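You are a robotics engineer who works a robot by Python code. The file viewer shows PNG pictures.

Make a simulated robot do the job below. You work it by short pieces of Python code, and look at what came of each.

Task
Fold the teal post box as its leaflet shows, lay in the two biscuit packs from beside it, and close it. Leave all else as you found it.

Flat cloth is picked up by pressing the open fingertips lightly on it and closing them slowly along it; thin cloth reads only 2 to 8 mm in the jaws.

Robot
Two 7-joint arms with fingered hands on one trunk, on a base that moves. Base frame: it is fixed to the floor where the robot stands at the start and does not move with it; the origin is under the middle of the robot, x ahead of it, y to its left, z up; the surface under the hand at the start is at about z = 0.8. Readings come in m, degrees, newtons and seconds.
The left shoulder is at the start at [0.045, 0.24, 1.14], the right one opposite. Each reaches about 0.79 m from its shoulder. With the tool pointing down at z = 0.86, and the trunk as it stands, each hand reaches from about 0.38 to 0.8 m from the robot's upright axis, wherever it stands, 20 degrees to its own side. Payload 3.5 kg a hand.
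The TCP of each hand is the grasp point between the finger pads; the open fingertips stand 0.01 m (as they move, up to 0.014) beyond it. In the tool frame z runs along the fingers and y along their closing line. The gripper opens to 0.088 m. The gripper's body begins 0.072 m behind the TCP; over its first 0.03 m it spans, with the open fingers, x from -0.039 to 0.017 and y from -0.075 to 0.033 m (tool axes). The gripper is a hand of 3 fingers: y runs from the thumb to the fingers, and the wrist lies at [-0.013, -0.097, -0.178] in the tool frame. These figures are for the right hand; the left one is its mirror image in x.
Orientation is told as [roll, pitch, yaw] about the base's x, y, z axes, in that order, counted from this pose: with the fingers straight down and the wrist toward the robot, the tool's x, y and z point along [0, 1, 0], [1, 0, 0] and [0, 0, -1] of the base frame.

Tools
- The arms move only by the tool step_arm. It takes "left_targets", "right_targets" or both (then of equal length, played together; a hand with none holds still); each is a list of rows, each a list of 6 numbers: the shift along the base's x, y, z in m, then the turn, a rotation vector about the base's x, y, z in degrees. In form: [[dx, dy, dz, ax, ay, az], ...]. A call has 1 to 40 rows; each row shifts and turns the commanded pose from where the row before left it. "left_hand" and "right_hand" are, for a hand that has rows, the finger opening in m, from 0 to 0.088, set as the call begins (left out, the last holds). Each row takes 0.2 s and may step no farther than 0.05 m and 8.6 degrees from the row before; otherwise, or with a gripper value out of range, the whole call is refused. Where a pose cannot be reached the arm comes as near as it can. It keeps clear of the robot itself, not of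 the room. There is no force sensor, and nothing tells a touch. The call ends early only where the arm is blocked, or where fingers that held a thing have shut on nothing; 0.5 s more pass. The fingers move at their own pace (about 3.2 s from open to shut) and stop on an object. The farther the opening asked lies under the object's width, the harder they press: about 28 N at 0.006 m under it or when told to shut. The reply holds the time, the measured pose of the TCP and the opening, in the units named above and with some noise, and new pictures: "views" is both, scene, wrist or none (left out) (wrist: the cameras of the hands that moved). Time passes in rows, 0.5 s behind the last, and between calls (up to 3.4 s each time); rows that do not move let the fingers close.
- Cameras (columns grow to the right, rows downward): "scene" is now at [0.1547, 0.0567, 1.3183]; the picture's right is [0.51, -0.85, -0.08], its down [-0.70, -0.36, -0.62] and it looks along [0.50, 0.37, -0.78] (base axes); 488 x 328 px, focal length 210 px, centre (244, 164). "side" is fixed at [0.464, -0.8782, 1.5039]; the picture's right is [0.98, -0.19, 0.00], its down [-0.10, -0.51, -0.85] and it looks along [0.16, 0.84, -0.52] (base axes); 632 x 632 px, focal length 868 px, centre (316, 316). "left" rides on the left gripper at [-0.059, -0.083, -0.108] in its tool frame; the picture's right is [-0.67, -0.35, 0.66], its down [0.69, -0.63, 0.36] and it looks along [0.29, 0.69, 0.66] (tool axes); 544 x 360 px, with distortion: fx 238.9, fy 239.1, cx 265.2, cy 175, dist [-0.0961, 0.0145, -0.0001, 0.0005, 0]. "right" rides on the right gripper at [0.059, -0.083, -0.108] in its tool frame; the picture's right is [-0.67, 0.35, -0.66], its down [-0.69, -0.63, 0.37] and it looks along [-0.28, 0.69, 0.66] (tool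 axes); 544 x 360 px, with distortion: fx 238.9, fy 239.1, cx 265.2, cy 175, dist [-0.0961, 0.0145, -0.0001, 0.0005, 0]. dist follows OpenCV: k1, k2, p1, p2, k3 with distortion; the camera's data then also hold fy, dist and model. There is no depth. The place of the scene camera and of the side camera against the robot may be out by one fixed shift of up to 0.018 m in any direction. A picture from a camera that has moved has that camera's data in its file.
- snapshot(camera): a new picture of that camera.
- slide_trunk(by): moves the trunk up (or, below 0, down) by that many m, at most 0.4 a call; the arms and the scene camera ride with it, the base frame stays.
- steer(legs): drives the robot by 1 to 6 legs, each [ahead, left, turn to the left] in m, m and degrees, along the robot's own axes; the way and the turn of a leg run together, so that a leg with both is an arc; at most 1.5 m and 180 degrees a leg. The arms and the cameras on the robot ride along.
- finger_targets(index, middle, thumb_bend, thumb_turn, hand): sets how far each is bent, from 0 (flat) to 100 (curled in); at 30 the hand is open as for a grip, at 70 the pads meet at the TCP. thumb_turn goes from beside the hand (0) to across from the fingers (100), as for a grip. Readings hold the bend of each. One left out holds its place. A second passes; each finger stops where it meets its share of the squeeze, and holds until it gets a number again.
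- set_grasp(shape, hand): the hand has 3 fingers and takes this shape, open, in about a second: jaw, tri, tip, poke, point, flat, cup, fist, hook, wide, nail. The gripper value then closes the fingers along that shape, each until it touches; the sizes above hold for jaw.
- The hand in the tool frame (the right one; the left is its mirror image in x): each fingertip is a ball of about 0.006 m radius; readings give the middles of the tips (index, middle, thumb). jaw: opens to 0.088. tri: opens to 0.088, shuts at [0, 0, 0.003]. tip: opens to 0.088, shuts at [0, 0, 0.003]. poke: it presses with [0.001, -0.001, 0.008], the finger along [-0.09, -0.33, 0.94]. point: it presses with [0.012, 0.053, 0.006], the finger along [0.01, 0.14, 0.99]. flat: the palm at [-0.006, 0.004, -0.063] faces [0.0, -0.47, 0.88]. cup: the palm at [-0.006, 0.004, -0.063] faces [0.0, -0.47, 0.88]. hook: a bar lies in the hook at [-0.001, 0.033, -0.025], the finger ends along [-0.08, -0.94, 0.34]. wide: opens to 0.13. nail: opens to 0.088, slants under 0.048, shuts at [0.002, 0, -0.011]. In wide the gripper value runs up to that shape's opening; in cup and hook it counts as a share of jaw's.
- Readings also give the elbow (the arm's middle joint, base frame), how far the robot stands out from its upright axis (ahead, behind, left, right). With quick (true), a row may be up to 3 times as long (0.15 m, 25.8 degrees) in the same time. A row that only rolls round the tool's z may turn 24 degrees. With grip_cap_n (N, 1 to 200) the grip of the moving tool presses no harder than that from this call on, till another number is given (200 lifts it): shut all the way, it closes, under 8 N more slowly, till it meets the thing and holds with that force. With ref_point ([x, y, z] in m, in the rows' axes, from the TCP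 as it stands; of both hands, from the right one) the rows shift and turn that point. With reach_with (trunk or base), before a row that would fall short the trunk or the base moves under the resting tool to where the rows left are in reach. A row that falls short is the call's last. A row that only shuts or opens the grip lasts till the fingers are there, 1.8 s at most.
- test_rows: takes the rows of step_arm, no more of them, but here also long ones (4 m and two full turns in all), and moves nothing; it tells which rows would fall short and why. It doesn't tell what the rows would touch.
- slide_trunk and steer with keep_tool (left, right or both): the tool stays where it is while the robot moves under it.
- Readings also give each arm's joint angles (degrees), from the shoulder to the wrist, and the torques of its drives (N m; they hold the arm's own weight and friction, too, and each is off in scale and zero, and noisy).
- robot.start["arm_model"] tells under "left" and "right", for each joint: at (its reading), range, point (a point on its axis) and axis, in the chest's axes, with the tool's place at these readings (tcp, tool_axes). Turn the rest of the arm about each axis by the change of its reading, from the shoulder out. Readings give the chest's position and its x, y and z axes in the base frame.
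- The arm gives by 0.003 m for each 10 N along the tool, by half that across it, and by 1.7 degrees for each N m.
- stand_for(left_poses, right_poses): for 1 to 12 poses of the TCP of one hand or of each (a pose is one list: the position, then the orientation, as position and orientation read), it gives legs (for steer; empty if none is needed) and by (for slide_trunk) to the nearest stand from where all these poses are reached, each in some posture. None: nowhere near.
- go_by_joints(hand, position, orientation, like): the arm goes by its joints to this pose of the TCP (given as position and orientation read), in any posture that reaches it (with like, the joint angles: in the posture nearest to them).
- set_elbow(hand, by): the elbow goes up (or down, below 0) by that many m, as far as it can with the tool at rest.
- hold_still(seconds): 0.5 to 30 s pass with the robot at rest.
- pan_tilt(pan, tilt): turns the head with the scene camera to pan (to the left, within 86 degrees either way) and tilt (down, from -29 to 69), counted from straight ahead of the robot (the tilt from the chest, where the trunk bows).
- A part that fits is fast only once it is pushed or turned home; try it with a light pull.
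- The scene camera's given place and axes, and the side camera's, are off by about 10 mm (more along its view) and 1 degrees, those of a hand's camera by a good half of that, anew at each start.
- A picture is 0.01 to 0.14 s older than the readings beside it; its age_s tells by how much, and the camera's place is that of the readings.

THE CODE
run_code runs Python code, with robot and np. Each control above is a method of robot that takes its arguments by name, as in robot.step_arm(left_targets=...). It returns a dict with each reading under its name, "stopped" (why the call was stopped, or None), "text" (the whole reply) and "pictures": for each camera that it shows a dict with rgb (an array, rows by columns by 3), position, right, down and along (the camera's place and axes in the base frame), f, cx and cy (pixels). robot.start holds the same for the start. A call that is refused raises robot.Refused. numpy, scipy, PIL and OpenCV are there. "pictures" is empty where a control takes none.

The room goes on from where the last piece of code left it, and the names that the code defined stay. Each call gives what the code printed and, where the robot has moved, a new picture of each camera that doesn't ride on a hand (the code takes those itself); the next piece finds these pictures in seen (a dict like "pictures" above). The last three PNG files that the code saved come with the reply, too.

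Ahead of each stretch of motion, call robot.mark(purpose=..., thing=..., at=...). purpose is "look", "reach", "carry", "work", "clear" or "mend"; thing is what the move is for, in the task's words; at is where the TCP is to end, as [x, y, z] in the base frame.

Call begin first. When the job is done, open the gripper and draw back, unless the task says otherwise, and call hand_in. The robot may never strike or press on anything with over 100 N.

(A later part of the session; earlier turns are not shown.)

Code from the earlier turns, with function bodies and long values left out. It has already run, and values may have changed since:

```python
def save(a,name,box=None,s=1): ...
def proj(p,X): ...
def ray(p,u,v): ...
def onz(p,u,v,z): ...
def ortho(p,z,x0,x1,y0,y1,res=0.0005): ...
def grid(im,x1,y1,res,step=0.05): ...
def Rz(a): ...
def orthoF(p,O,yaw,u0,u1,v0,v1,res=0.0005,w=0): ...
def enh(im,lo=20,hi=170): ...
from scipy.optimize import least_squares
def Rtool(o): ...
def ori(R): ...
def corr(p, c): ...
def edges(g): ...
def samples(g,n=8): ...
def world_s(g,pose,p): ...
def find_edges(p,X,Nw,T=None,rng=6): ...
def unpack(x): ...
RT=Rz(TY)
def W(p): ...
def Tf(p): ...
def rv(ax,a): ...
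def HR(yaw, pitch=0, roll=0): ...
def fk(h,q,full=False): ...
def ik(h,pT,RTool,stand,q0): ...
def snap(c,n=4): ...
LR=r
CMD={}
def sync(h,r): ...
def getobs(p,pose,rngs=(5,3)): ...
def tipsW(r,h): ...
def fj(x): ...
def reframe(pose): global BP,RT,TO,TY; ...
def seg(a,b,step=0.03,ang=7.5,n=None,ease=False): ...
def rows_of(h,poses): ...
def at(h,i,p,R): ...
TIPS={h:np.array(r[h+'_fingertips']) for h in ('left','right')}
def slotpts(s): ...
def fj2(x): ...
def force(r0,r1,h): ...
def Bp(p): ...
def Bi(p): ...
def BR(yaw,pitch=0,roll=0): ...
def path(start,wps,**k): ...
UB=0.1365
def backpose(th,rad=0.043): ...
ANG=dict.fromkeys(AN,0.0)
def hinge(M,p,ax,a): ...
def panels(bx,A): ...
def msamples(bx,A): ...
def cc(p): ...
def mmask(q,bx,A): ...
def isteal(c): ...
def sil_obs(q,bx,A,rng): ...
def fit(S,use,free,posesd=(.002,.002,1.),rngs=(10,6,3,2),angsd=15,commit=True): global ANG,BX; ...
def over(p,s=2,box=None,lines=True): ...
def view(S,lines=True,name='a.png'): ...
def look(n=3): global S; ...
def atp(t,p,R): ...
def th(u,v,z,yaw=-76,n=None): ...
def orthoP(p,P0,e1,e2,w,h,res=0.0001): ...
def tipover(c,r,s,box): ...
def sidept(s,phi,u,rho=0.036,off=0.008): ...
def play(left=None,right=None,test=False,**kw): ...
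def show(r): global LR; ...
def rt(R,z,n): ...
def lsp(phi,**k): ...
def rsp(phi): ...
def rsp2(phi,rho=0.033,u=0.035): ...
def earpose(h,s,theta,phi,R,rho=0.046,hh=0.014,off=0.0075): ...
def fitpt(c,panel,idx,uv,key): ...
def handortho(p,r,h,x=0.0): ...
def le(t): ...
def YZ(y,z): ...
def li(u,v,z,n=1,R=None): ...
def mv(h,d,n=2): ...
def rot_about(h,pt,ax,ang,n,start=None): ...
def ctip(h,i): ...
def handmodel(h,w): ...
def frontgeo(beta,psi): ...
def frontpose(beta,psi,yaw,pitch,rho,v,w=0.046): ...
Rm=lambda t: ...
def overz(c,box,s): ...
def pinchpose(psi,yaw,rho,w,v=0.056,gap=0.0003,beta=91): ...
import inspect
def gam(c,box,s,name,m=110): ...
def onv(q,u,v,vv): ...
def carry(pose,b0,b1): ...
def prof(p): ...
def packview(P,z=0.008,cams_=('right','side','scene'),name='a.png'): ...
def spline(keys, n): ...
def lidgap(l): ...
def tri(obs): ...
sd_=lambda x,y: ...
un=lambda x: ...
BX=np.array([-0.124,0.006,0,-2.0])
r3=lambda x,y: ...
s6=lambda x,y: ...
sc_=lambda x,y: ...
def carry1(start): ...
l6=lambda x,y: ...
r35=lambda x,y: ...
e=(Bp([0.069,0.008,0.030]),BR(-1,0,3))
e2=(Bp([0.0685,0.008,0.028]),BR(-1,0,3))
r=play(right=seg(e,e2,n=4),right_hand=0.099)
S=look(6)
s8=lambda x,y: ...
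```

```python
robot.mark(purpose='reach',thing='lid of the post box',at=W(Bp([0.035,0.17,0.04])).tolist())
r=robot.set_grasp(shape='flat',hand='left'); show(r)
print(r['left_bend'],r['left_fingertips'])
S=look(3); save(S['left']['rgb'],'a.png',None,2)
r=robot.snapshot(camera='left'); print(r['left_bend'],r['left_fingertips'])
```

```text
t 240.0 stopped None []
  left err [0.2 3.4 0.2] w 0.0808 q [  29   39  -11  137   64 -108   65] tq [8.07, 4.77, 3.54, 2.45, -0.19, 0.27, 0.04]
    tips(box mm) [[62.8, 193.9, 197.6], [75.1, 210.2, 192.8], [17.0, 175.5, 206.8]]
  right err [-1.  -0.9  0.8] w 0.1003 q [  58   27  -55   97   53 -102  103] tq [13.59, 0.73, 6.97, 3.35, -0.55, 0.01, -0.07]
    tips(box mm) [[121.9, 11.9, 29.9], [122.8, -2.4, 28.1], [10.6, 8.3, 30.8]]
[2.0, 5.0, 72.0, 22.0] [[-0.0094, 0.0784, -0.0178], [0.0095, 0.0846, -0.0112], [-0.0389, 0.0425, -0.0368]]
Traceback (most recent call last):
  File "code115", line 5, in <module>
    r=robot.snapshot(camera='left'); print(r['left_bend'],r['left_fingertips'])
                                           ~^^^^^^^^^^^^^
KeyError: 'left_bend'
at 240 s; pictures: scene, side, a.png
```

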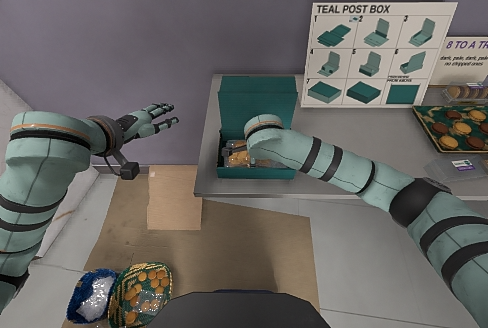

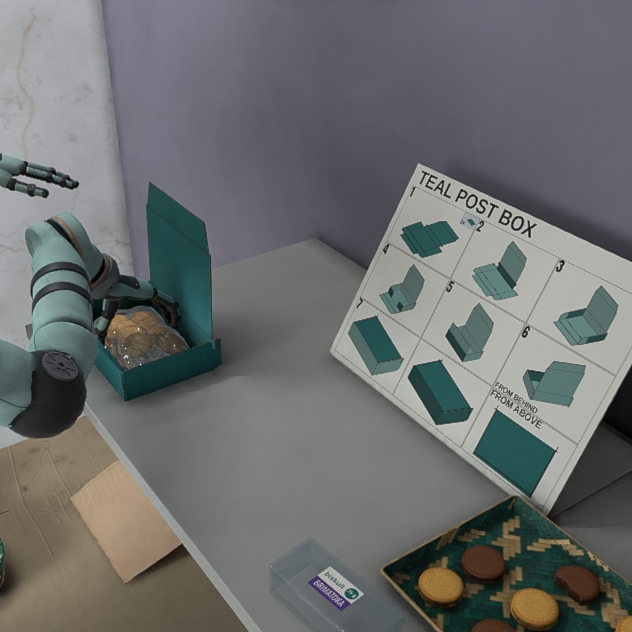

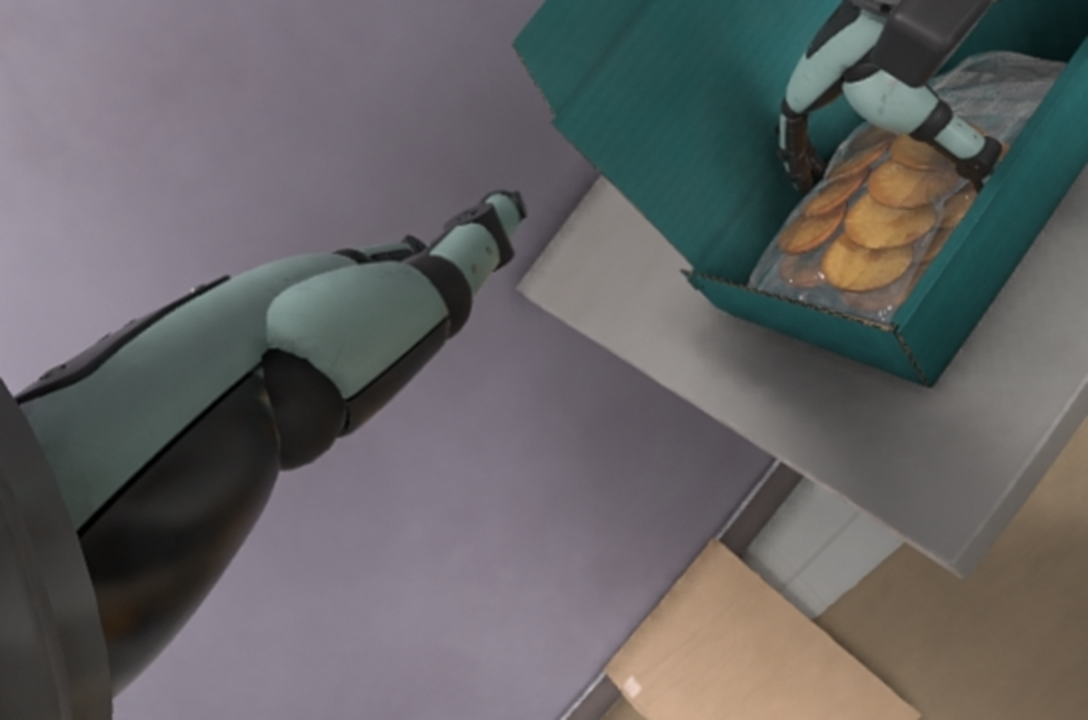

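```python
TIPS['left']=np.array(LR['left_fingertips'])
Hh=np.array([UB+0.048*np.cos(np.radians(ANG['back'])),0.00075+0.048])
def lidgeo(al,ph):
    a,p=np.radians([al,ph]); d=np.array([-np.cos(a),np.sin(a)]); n=np.array([np.sin(a),np.cos(a)])
    return Hh+0.131*d,d,n,d*np.cos(p)-n*np.sin(p),n*np.cos(p)+d*np.sin(p)
def segd(P,a,b):
    t=np.clip(((P-a)@(b-a))/((b-a)@(b-a)),0,1); return np.linalg.norm(P-a-t[:,None]*(b-a),axis=1)
def lidpose(al,ph,rho,R,w,v=0.06,verbose=False):
    K,d,n,f,m=lidgeo(al,ph); hm=handmodel('right',w); Rb=Rz(-BX[3])@R
    rel={k:(x[:,:3]-hm['thumb'][-1,:3])@Rb.T for k,x in hm.items()}
    for off in np.arange(0.04,0,-0.0001):
        t=K+rho*f+off*m
        if (segd(rel['thumb'][:,[0,2]]+t,K,K+0.0422*f)-hm['thumb'][:,3]-0.00075).min()<0: break
    gf=min((np.minimum(segd(rel[k][:,[0,2]]+t,K,Hh),segd(rel[k][:,[0,2]]+t,K,K+0.0422*f))-hm[k][:,3]-0.00075).min() for k in ('index','middle'))
    gn=min(((rel[k][-1,[0,2]]+t-K)@n-0.0072) for k in ('index','middle'))
    if verbose: print(al,ph,'off %.4f'%off,'thumb',t.round(4),'finger gap %.4f %.4f'%(gf,gn),'s %.3f'%(-(rel['middle'][-1,[0,2]]+t-K)@d))
    return (Bp([t[0],v,t[1]])-R@hm['thumb'][-1,:3],R),gn
WL=0.028
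keys=[(92.5,0,.030,20,8,22),(80,0,.030,20,8,22),(67,0,.030,19,8,21),(54,0,.030,18,8,19),(41,0,.029,16,8,17),(28,0,.028,14,9,15),(28,20,.027,13,10,14),(28,40,.026,12,11,13),(28,60,.024,11,13,12),(28,80,.021,10,16,11),(28,95,.019,10,18,10),(28,108,.017,10,20,10),(20,108,.017,10,28,10),(12,98,.017,10,36,10)]
PS=[lidpose(a,p,rho,BR(y,pi,ro),WL,verbose=True)[0] for a,p,rho,y,pi,ro in keys]
c=CMD['right']; Rq=PS[0][1]; th=handmodel('right',WL)['thumb'][-1,:3]
tp=lambda u,v,z,R:(Bp([u,v,z])-R@th,R)
ap=path(c,[(c[0]+[0,0,0.04],c[1],2),(Bp([0.06,0.03,0.17]),seg(c,PS[0],n=2)[0][1],3),(*tp(0.085,0.05,0.243,Rq),3),(*tp(0.15,0.06,0.243,Rq),2),(*tp(0.163,0.06,0.212,Rq),2)])
K,d,n,f,m=lidgeo(28,0); sp=K-0.016*d-0.0075*n
RL=rv(Rz(BX[3]+5)@np.array([0,1.,0]),33)@BR(-85,39,0); sup=at('left',0,Bp([sp[0],0.084,sp[1]]),RL)
print('support tips',Bi(sup[0]+TIPS['left']@RL.T).round(4),'wrist',Bi(sup[0]+RL@[0.013,-0.097,-0.178]).round(3))
supo=(sup[0]+[0,0.06,0.005],RL)
Lp=seg(CMD['left'],supo,n=10)+seg(supo,sup,n=2)
t=play(left=Lp,right=ap+path(ap[-1],PS),test=True); print(t['text'])
```

```text
92.5 0 off 0.0124 thumb [0.1571 0.2091] finger gap 0.0415 0.0416 s -0.034
80 0 off 0.0091 thumb [0.1187 0.2089] finger gap 0.0392 0.0393 s -0.025
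67 0 off 0.0067 thumb [0.0809 0.1996] finger gap 0.0362 0.0363 s -0.016
54 0 off 0.0067 thumb [0.0484 0.1829] finger gap 0.0336 0.0336 s -0.008
41 0 off 0.0067 thumb [0.0213 0.1588] finger gap 0.0286 0.0286 s 0.000
28 0 off 0.0067 thumb [0.0004 0.1293] finger gap 0.0221 0.0222 s 0.007
28 20 off 0.0067 thumb [-0.0038  0.1206] finger gap 0.0132 0.0132 s 0.006
28 40 off 0.0067 thumb [-0.0048  0.1114] finger gap 0.0052 0.0053 s 0.009
28 60 off 0.0067 thumb [-0.0019  0.1032] finger gap 0.0006 0.0007 s 0.015
28 80 off 0.0067 thumb [0.0038 0.0978] finger gap 0.0002 0.0003 s 0.021
28 95 off 0.0067 thumb [0.0084 0.0954] finger gap 0.0014 0.0014 s 0.025
28 108 off 0.0067 thumb [0.0124 0.0947] finger gap 0.0036 0.0037 s 0.028
20 108 off 0.0067 thumb [0.0073 0.0768] finger gap 0.0033 0.0034 s 0.028
12 98 off 0.0067 thumb [0.0017 0.0595] finger gap 0.0035 0.0035 s 0.025
support tips [[0.0326 0.084  0.0961]
 [0.0485 0.0764 0.0848]
 [0.0002 0.1212 0.1056]] wrist [0.038 0.323 0.096]
33 rows: every row is in reach
every row is in reach
left fingertips at the last pose, as now bent (base frame): [[0.36, 0.283, 0.896], [0.376, 0.282, 0.884], [0.315, 0.304, 0.906]]
right fingertips at the last pose, as now bent (base frame): [[0.393, 0.278, 0.905], [0.402, 0.267, 0.903], [0.314, 0.234, 0.841]]
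at 240 s; pictures: scene, side
```

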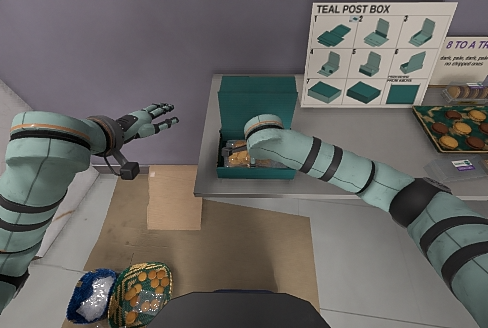

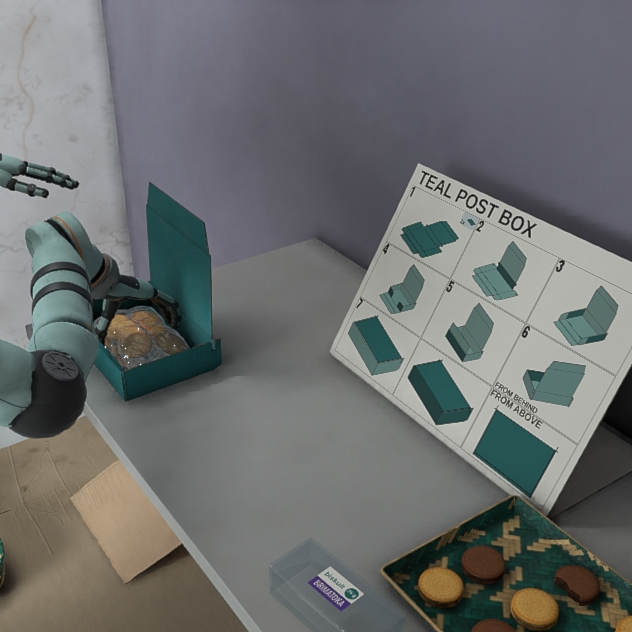

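```python
ap=path(c,[(c[0]+[0,0,0.04],c[1],2),(Bp([0.058,0.025,0.165]),seg(c,PS[0],n=2)[0][1],3),(*tp(0.062,0.045,0.24,Rq),3),(*tp(0.152,0.06,0.243,Rq),3),(*tp(0.163,0.06,0.211,Rq),2)])
Lp=seg(CMD['left'],supo,n=11)+seg(supo,sup,n=2)
robot.mark(purpose='reach',thing='lid of the post box',at=W(ap[-1][0]).tolist())
r=play(left=Lp[:2],right=ap[:2])
r=play(left=Lp[2:],right=ap[2:],right_hand=WL,grip_cap_n=200)
print(r['left_fingertips'],r['right_fingertips'])
S=look(3); view(S)
```

```text
t 241.6 stopped None []
  left err [-0.4  2.3  0.2] w 0.0808 q [ 23  39  -6 132  70 -91  46] tq [7.92, 4.6, 3.74, 2.82, 0.03, 0.38, 0.09]
    tips(box mm) [[60.0, 179.2, 182.4], [76.8, 193.8, 176.9], [15.2, 175.8, 192.8]]
  right err [0.7 0.3 1.3] w 0.1003 q [  60   27  -52  100   59 -109  105] tq [14.02, 1.29, 6.94, 2.92, -0.46, 0.03, -0.06]
    tips(box mm) [[123.6, 13.1, 70.4], [124.5, -1.2, 68.6], [12.3, 9.6, 71.3]]
t 244.4 stopped None []
  left err [1.  1.5 3.9] w 0.0808 q [ 34  25 -12  73 136 -97 -21] tq [11.15, 4.69, 3.28, 4.2, 0.62, 0.34, -0.01]
    tips(box mm) [[34.9, 85.5, 104.6], [53.7, 77.8, 94.0], [7.3, 122.0, 110.2]]
  right err [ 0.8  0.8 -0.5] w 0.0283 q [ 75  22 -33  73  71 -78  60] tq [16.8, 2.64, 6.25, 3.37, -0.17, 0.37, 0.0]
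    tips(box mm) [[200.5, 76.7, 217.6], [205.0, 64.6, 212.9], [164.1, 61.1, 211.6]]
[[-0.0105, 0.0815, -0.021], [0.0104, 0.0892, -0.0159], [-0.0341, 0.0461, -0.0389]] [[0.005, 0.0199, 0.0028], [-0.0088, 0.0201, 0.0024], [0.0005, -0.0199, 0.0021]]
at 244 s; pictures: scene, side, a.png
```

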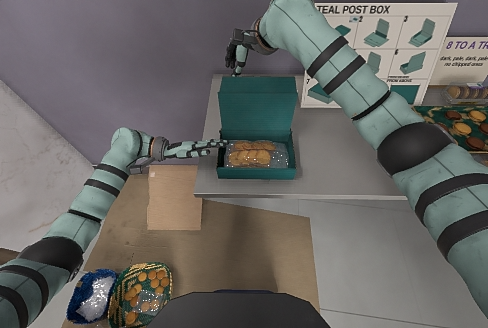

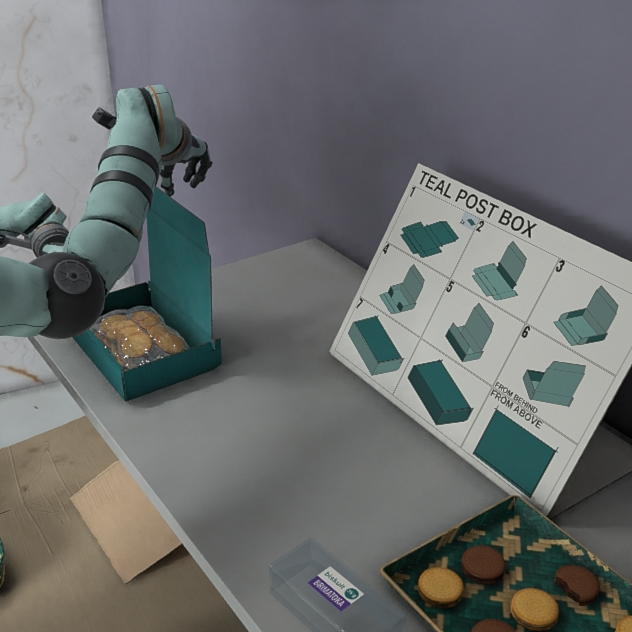

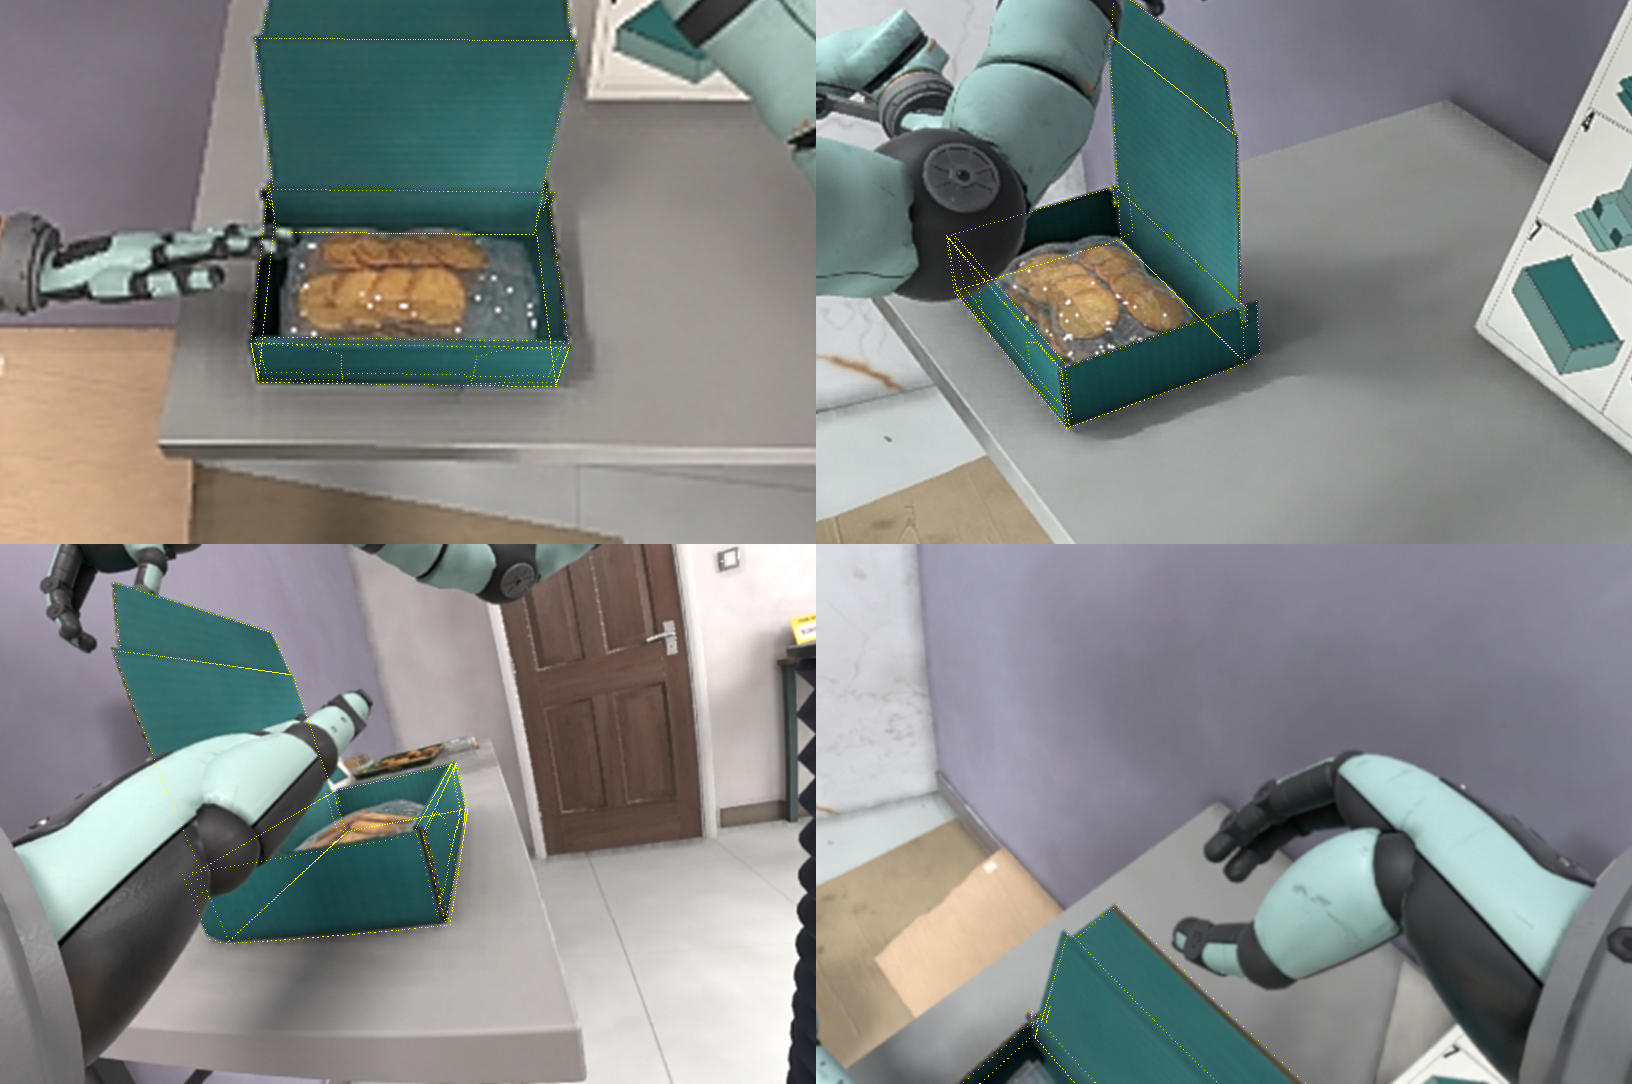

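```python
TIPS['left']=np.array(LR['left_fingertips'])
RL=rv(Rz(BX[3]+5)@np.array([0,1.,0]),37)@BR(-85,37,0); sup=at('left',0,Bp([sp[0],0.084,sp[1]]),RL)
robot.mark(purpose='work',thing='lid of the post box',at=W(PS[5][0]).tolist())
r0=LR
Rp=path(CMD['right'],[(*PS[0],1)]+[(*p,2) for p in PS[1:5]])
r=play(left=seg(CMD['left'],sup,n=3),right=Rp)
print(force(r0,r,'right'))
ANG['lid']=180-41-ANG['back']; ANG['flap']=3
S=look(3); fit(S,['scene','side','left'],['back','lid','flap'],rngs=(6,4,3,2)); view(S)
```

```text
t 246.7 stopped None []
  left err [-1.2  1.2  0.2] w 0.0808 q [ 35  26 -14  72 137 -98 -17] tq [12.55, 4.79, 3.82, 4.0, 0.82, 0.55, 0.04]
    tips(box mm) [[31.1, 84.9, 96.3], [47.4, 77.3, 84.8], [4.9, 121.9, 104.9]]
  right err [ 0.6 -0.7  0.2] w 0.0266 q [ 60  28 -42 112  62 -99  94] tq [12.65, 1.4, 6.4, 2.31, -0.01, 0.11, -0.08]
    tips(box mm) [[59.5, 73.1, 165.9], [63.2, 60.3, 162.3], [21.8, 60.5, 159.4]]
[ 1.   0.8 -4.6]
n {'scene': 62, 'side': 3, 'left': 29} rms 0.88 BX [-1.2040e-01 -1.0000e-03  0.0000e+00 -2.1261e+00] {'back': '107.8+-1.3', 'lid': '29.9+-1.6', 'flap': '-14.1+-1.1'}
at 247 s; pictures: scene, side, a.png
```

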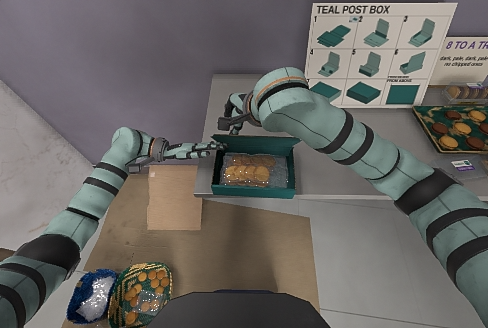

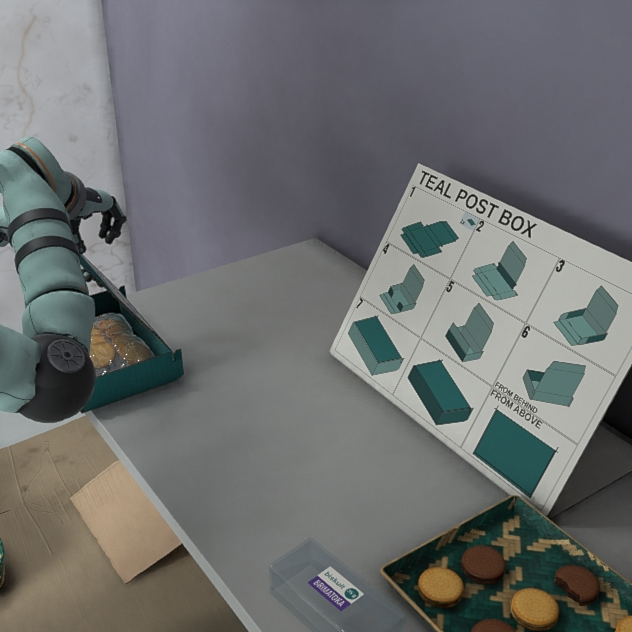

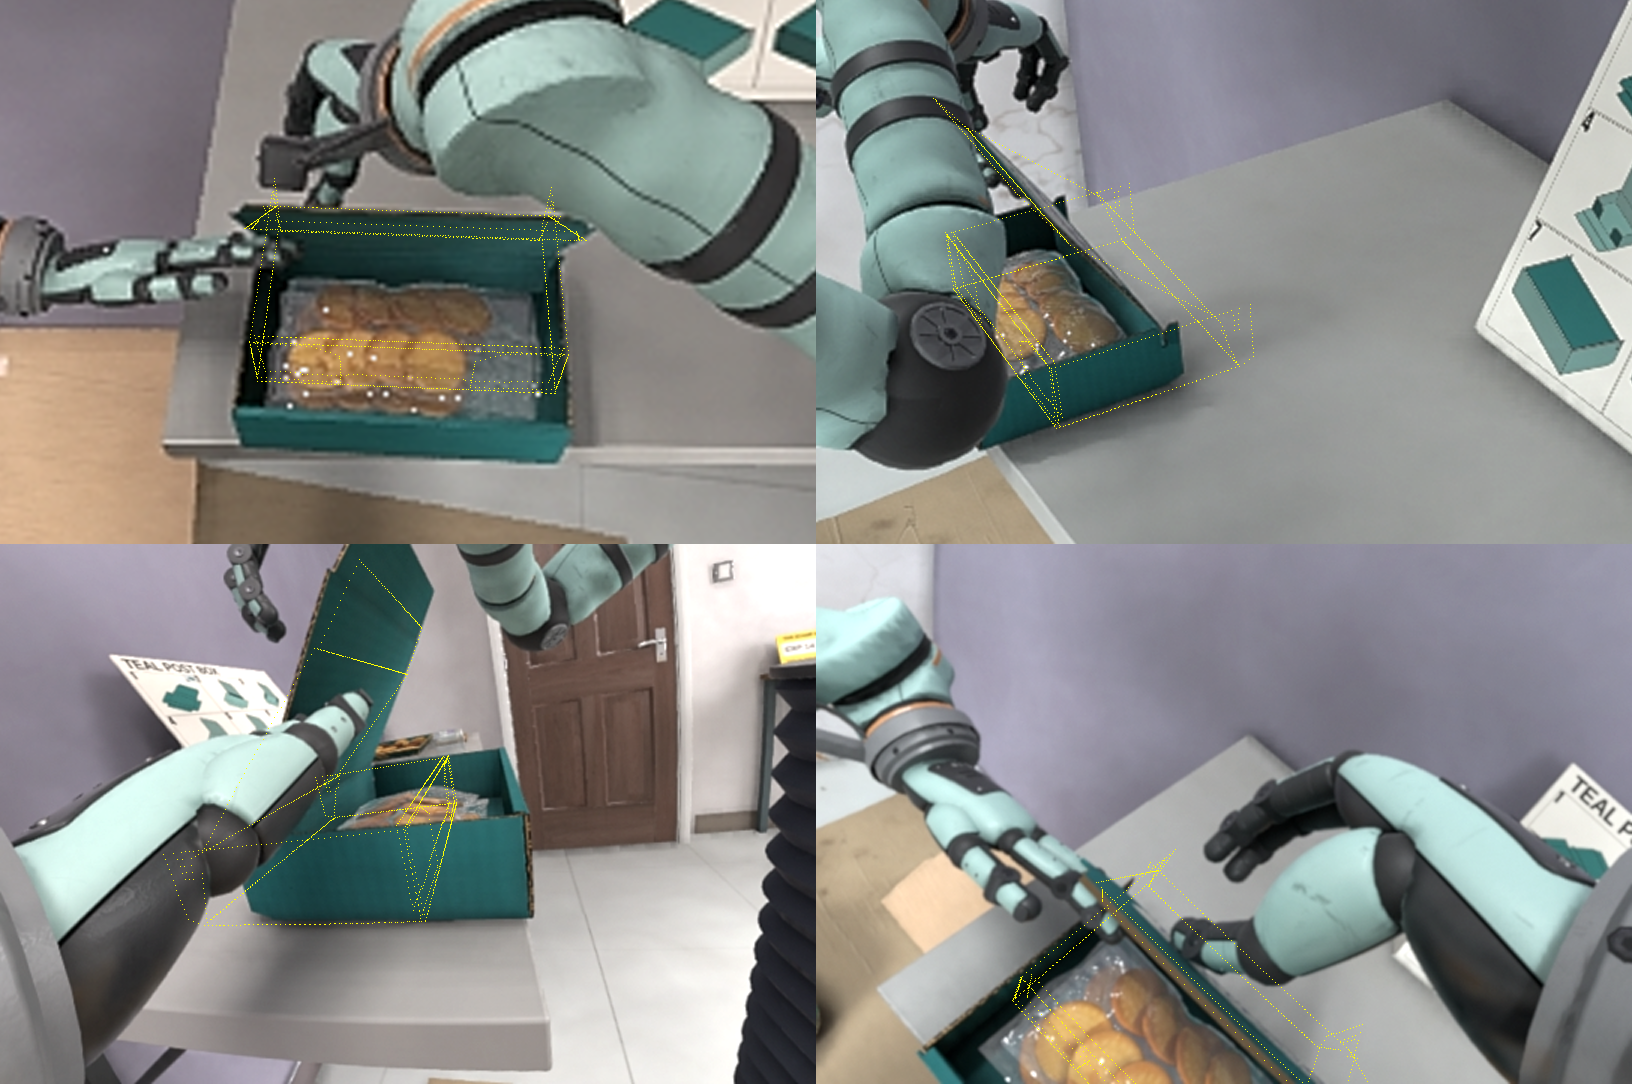

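```python
BX=np.array([-0.170,0.002,0,-2.0]); ANG['back']=90; ANG['lid']=29; ANG['flap']=0
S=look(5); fit(S,['scene','side','left','right'],['back','lid','flap'],posesd=(.01,.01,3),rngs=(12,8,4,3,2)); view(S)
print(Bi(Tf(LR['left_position'])+np.array(LR['left_fingertips'])@(RT.T@Rtool(LR['left_orientation'])).T).round(4))
print(Bi(Tf(LR['right_position'])+np.array(LR['right_fingertips'])@(RT.T@Rtool(LR['right_orientation'])).T).round(4))
gam('left',(100,0,400,300),4,'b.png',230)
```

```text
n {'scene': 165, 'side': 41, 'left': 106, 'right': 53} rms 0.81 BX [-0.1743  0.0039  0.     -3.0079] {'back': '91.1+-0.4', 'lid': '30.3+-0.4', 'flap': '6.7+-0.6'}
[[0.0838 0.0809 0.0963]
 [0.1005 0.074  0.0848]
 [0.0559 0.1166 0.1049]]
[[0.1128 0.0704 0.1659]
 [0.1171 0.0578 0.1623]
 [0.0757 0.0561 0.1594]]
at 247 s; pictures: a.png, b.png
```

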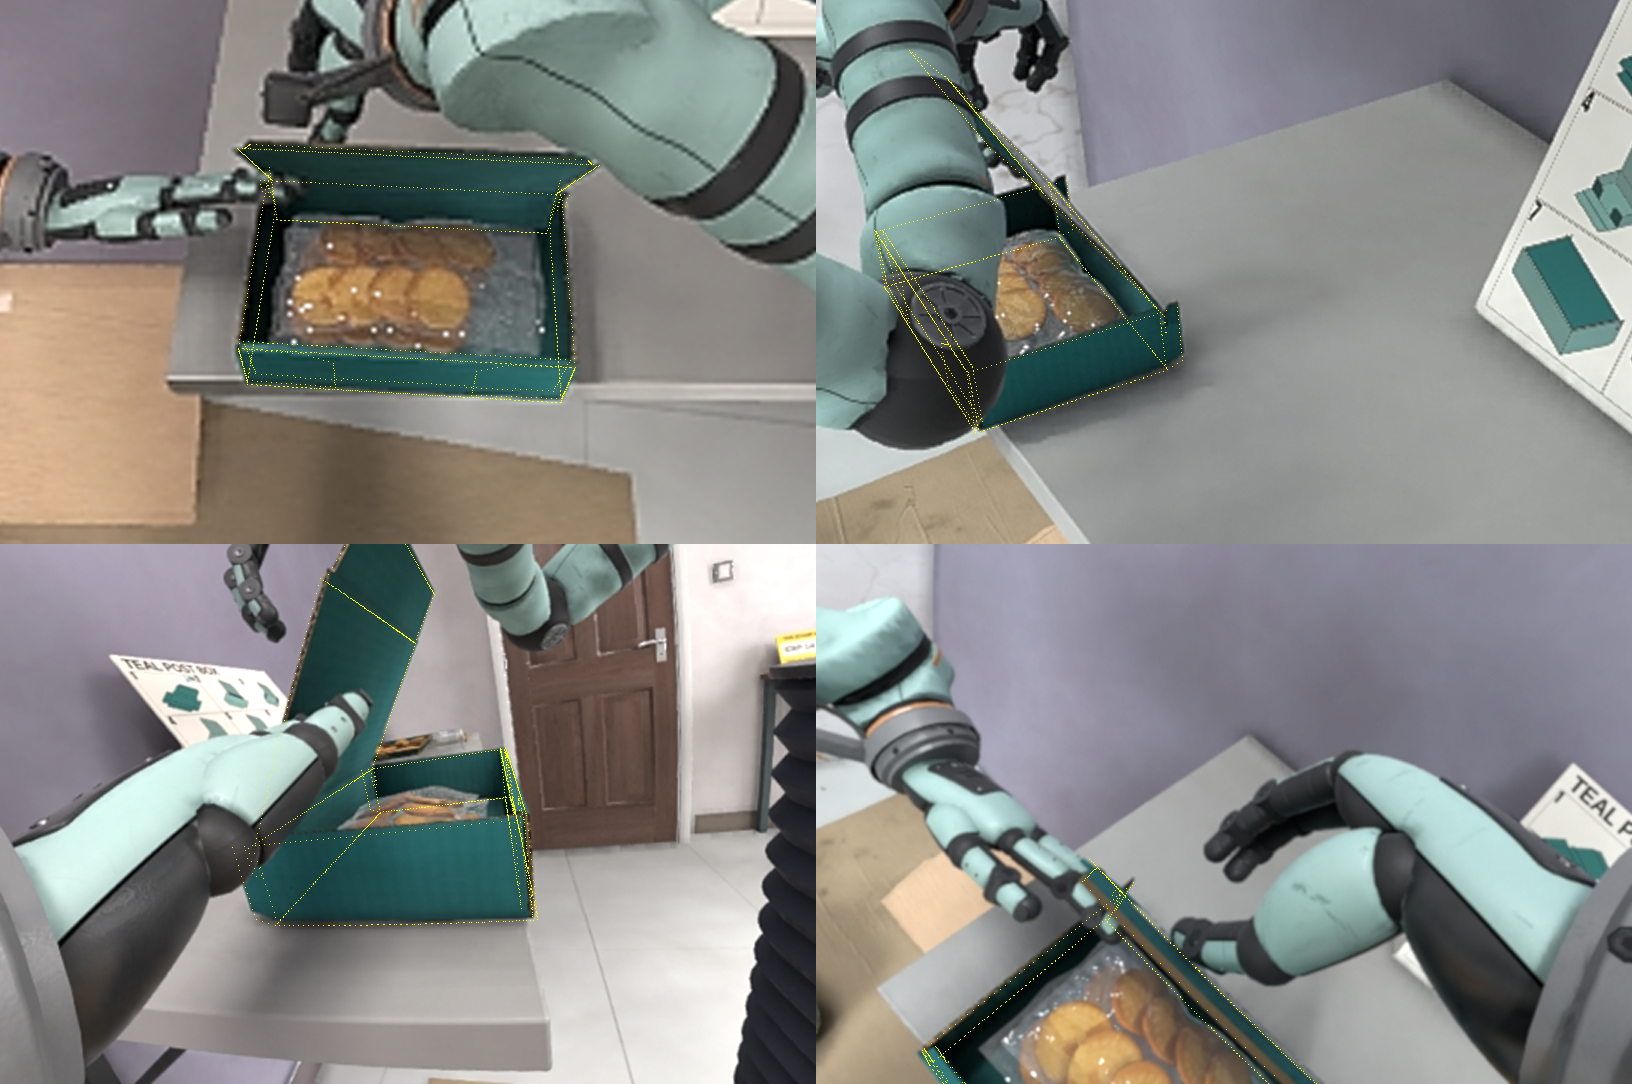

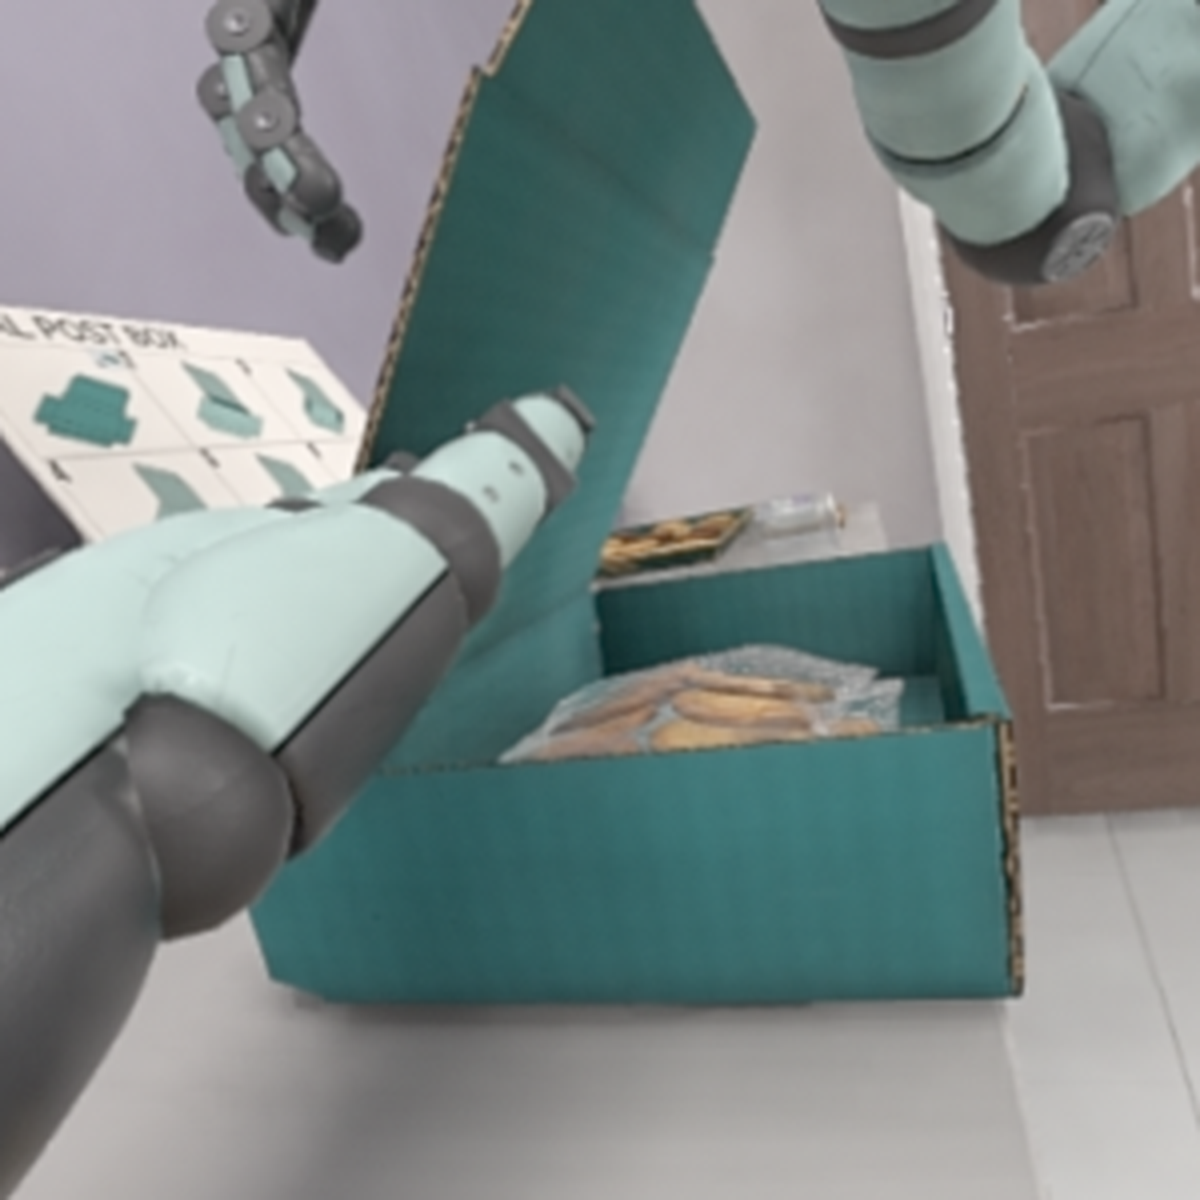

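```python
Hh=np.array([UB+0.048*np.cos(np.radians(ANG['back'])),0.00075+0.048])
RP=rv(Rz(BX[3]+17)@np.array([0,1.,0]),12)@BR(-73,30,0)
la=at('left',1,Bp([0.0,0.05,0.078]),seg(CMD['left'],(np.zeros(3),RP),n=2)[0][1]); lb=at('left',1,Bp([-0.024,0.025,0.055]),RP); lc=at('left',1,Bp([-0.012,0.016,0.031]),RP)
print(Bi(lc[0]+TIPS['left']@RP.T).round(3), 'flange',(lc[0]+RP@[0.006,-0.045,-0.122]).round(3),'cam',(lc[0]+RP@[-0.059,-0.083,-0.108]).round(3))
Lp=path(CMD['left'],[(*la,3),(*lb,3),(*lc,2)])
t=play(left=Lp+seg(lc,(lc[0]+[0.06,0,0],RP),n=3),test=True)
if t['text'].startswith('every'):
    robot.mark(purpose='mend',thing='teal post box (slid to the table edge)',at=W(lc[0]+[0.058,0,0]).tolist())
    r=play(left=Lp)
    S=look(3); fit(S,['scene','side','left','right'],['back','lid','flap'],rngs=(4,3,2)); view(S)
else: print(t['text'])
```

```text
[[-0.034  0.019  0.036]
 [-0.012  0.016  0.031]
 [-0.068  0.05   0.039]] flange [-0.226  0.185  0.056] cam [-0.3    0.193  0.039]
11 rows: every row is in reach
t 249.3 stopped None []
  left err [-3.2  2.5  5.7] w 0.0808 q [  7  16 -13 108 101 -82 -32] tq [3.81, 2.81, 1.93, 0.85, -1.52, -0.08, 0.32]
    tips(box mm) [[-39.0, 22.1, 43.0], [-21.7, 17.2, 52.3], [-73.1, 53.3, 44.4]]
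  right err [-0.9  0.6  0.4] w 0.0272 q [ 60  28 -42 111  62 -98  93] tq [13.01, 0.63, 7.0, 1.97, -0.43, 0.18, -0.1]
    tips(box mm) [[111.1, 71.7, 166.1], [115.5, 59.1, 162.5], [73.8, 55.6, 158.8]]
n {'scene': 71, 'side': 31, 'left': 48, 'right': 64} rms 1.15 BX [-0.1825 -0.0079  0.      6.4159] {'back': '75.3+-0.8', 'lid': '45.3+-0.8', 'flap': '27.3+-1.1'}
at 250 s; pictures: scene, side, a.png
```

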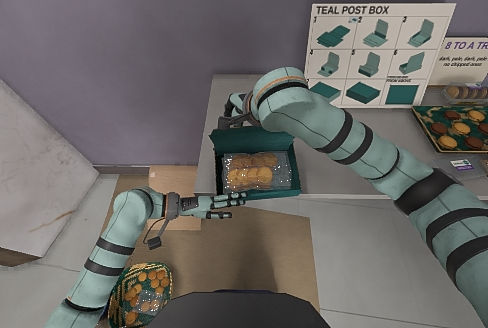

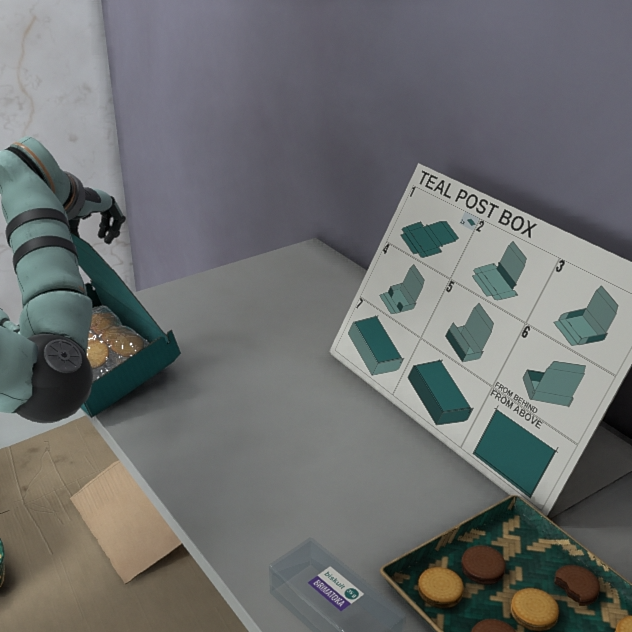

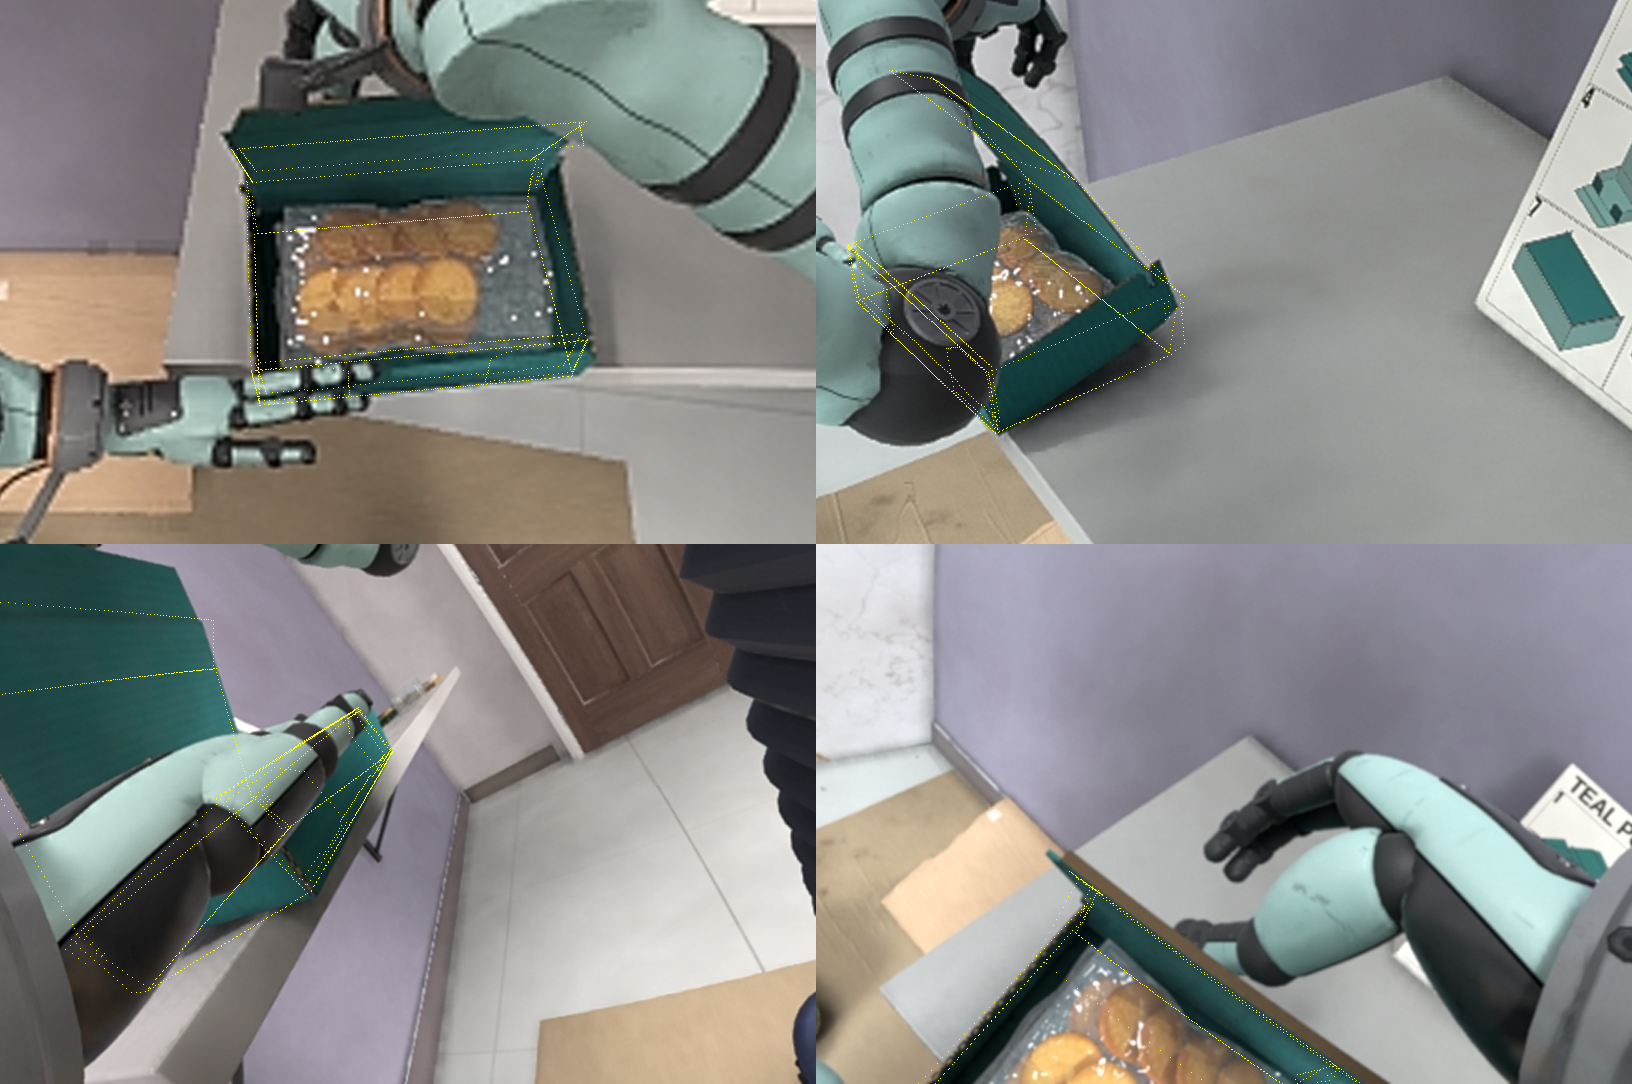

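```python
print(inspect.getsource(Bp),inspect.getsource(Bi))
def fit6(S,use,free,posesd=(.005,.005,.005,3,3,5),rngs=(10,6,3,2),angsd=15):
    global BX,ANG
    Q={c:cc(S[c]) for c in use}; nf=len(free)
    def un_(x):
        bx=BX+x[:6]; A=dict(ANG)
        for k,v in zip(free,x[6:]): A[k]+=v
        return bx,A,{c:corr(Q[c],x[6+nf+6*i:12+nf+6*i]) for i,c in enumerate(use)}
    sd=np.r_[posesd,[angsd]*nf,([.0007]*3+[.0012]*3)*len(use)]; x=np.zeros(len(sd))
    for rng in rngs:
        bx,A,Qc=un_(x); ob={c:sil_obs(Qc[c],bx,A,rng) for c in use}
        def f(x):
            bx,A,Qc=un_(x); X=msamples(bx,A)[0]
            e=np.concatenate([((proj(Qc[c],X[ob[c][0]])-ob[c][1])*ob[c][2]).sum(1) for c in use]); k=rng/5
            return np.r_[np.sign(e)*k*np.sqrt(np.log1p((e/k)**2))/0.5,x/sd]
        rr=least_squares(f,x,x_scale=sd,max_nfev=15); x=rr.x
    bx,A,_=un_(x); print({c:len(ob[c][0]) for c in use},np.std(rr.fun).round(2),bx.round(4).tolist(),{k:round(A[k],1) for k in free}); BX,ANG=bx,A
BX=np.array([-0.175,-0.008,-0.002,2.5,0,-13.]); ANG['back']=91; ANG['lid']=10; ANG['flap']=5
S=look(6); fit6(S,['scene','side','left','right'],['lid','flap'],rngs=(12,8,4,3,2)); view(S)
Pn=panels(BX,ANG); print(Pn['base'][0].round(4)); print(Pn['top'][0].round(4)); print(Pn['lid'][0].round(4))
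for h in ('left','right'): print((Tf(LR[h+'_position'])+np.array(LR[h+'_fingertips'])@(RT.T@Rtool(LR[h+'_orientation'])).T).round(4))
print(LR['left_fingertips'],LR['left_bend'])
gam('scene',(160,115,320,230),9,'b.png',220); gam('left',(60,60,320,300),5,'c.png',230)
```

```text
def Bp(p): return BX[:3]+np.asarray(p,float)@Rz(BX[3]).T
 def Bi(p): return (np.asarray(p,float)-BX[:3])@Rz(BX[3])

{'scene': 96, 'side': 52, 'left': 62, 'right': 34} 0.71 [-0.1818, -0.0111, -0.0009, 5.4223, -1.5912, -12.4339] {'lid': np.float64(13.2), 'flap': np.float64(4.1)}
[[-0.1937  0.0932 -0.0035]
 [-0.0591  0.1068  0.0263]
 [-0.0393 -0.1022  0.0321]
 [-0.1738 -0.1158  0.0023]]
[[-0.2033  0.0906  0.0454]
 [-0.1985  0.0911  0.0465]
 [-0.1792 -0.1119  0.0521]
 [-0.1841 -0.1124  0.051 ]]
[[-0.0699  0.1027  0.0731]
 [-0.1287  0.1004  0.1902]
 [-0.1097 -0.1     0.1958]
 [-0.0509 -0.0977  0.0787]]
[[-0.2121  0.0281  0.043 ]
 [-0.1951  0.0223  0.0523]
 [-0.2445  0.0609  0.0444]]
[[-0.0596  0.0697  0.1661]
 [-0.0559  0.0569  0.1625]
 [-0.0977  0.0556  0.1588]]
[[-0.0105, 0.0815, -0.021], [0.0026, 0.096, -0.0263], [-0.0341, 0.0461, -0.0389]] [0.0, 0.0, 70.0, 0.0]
at 250 s; pictures: a.png, b.png, c.png
```

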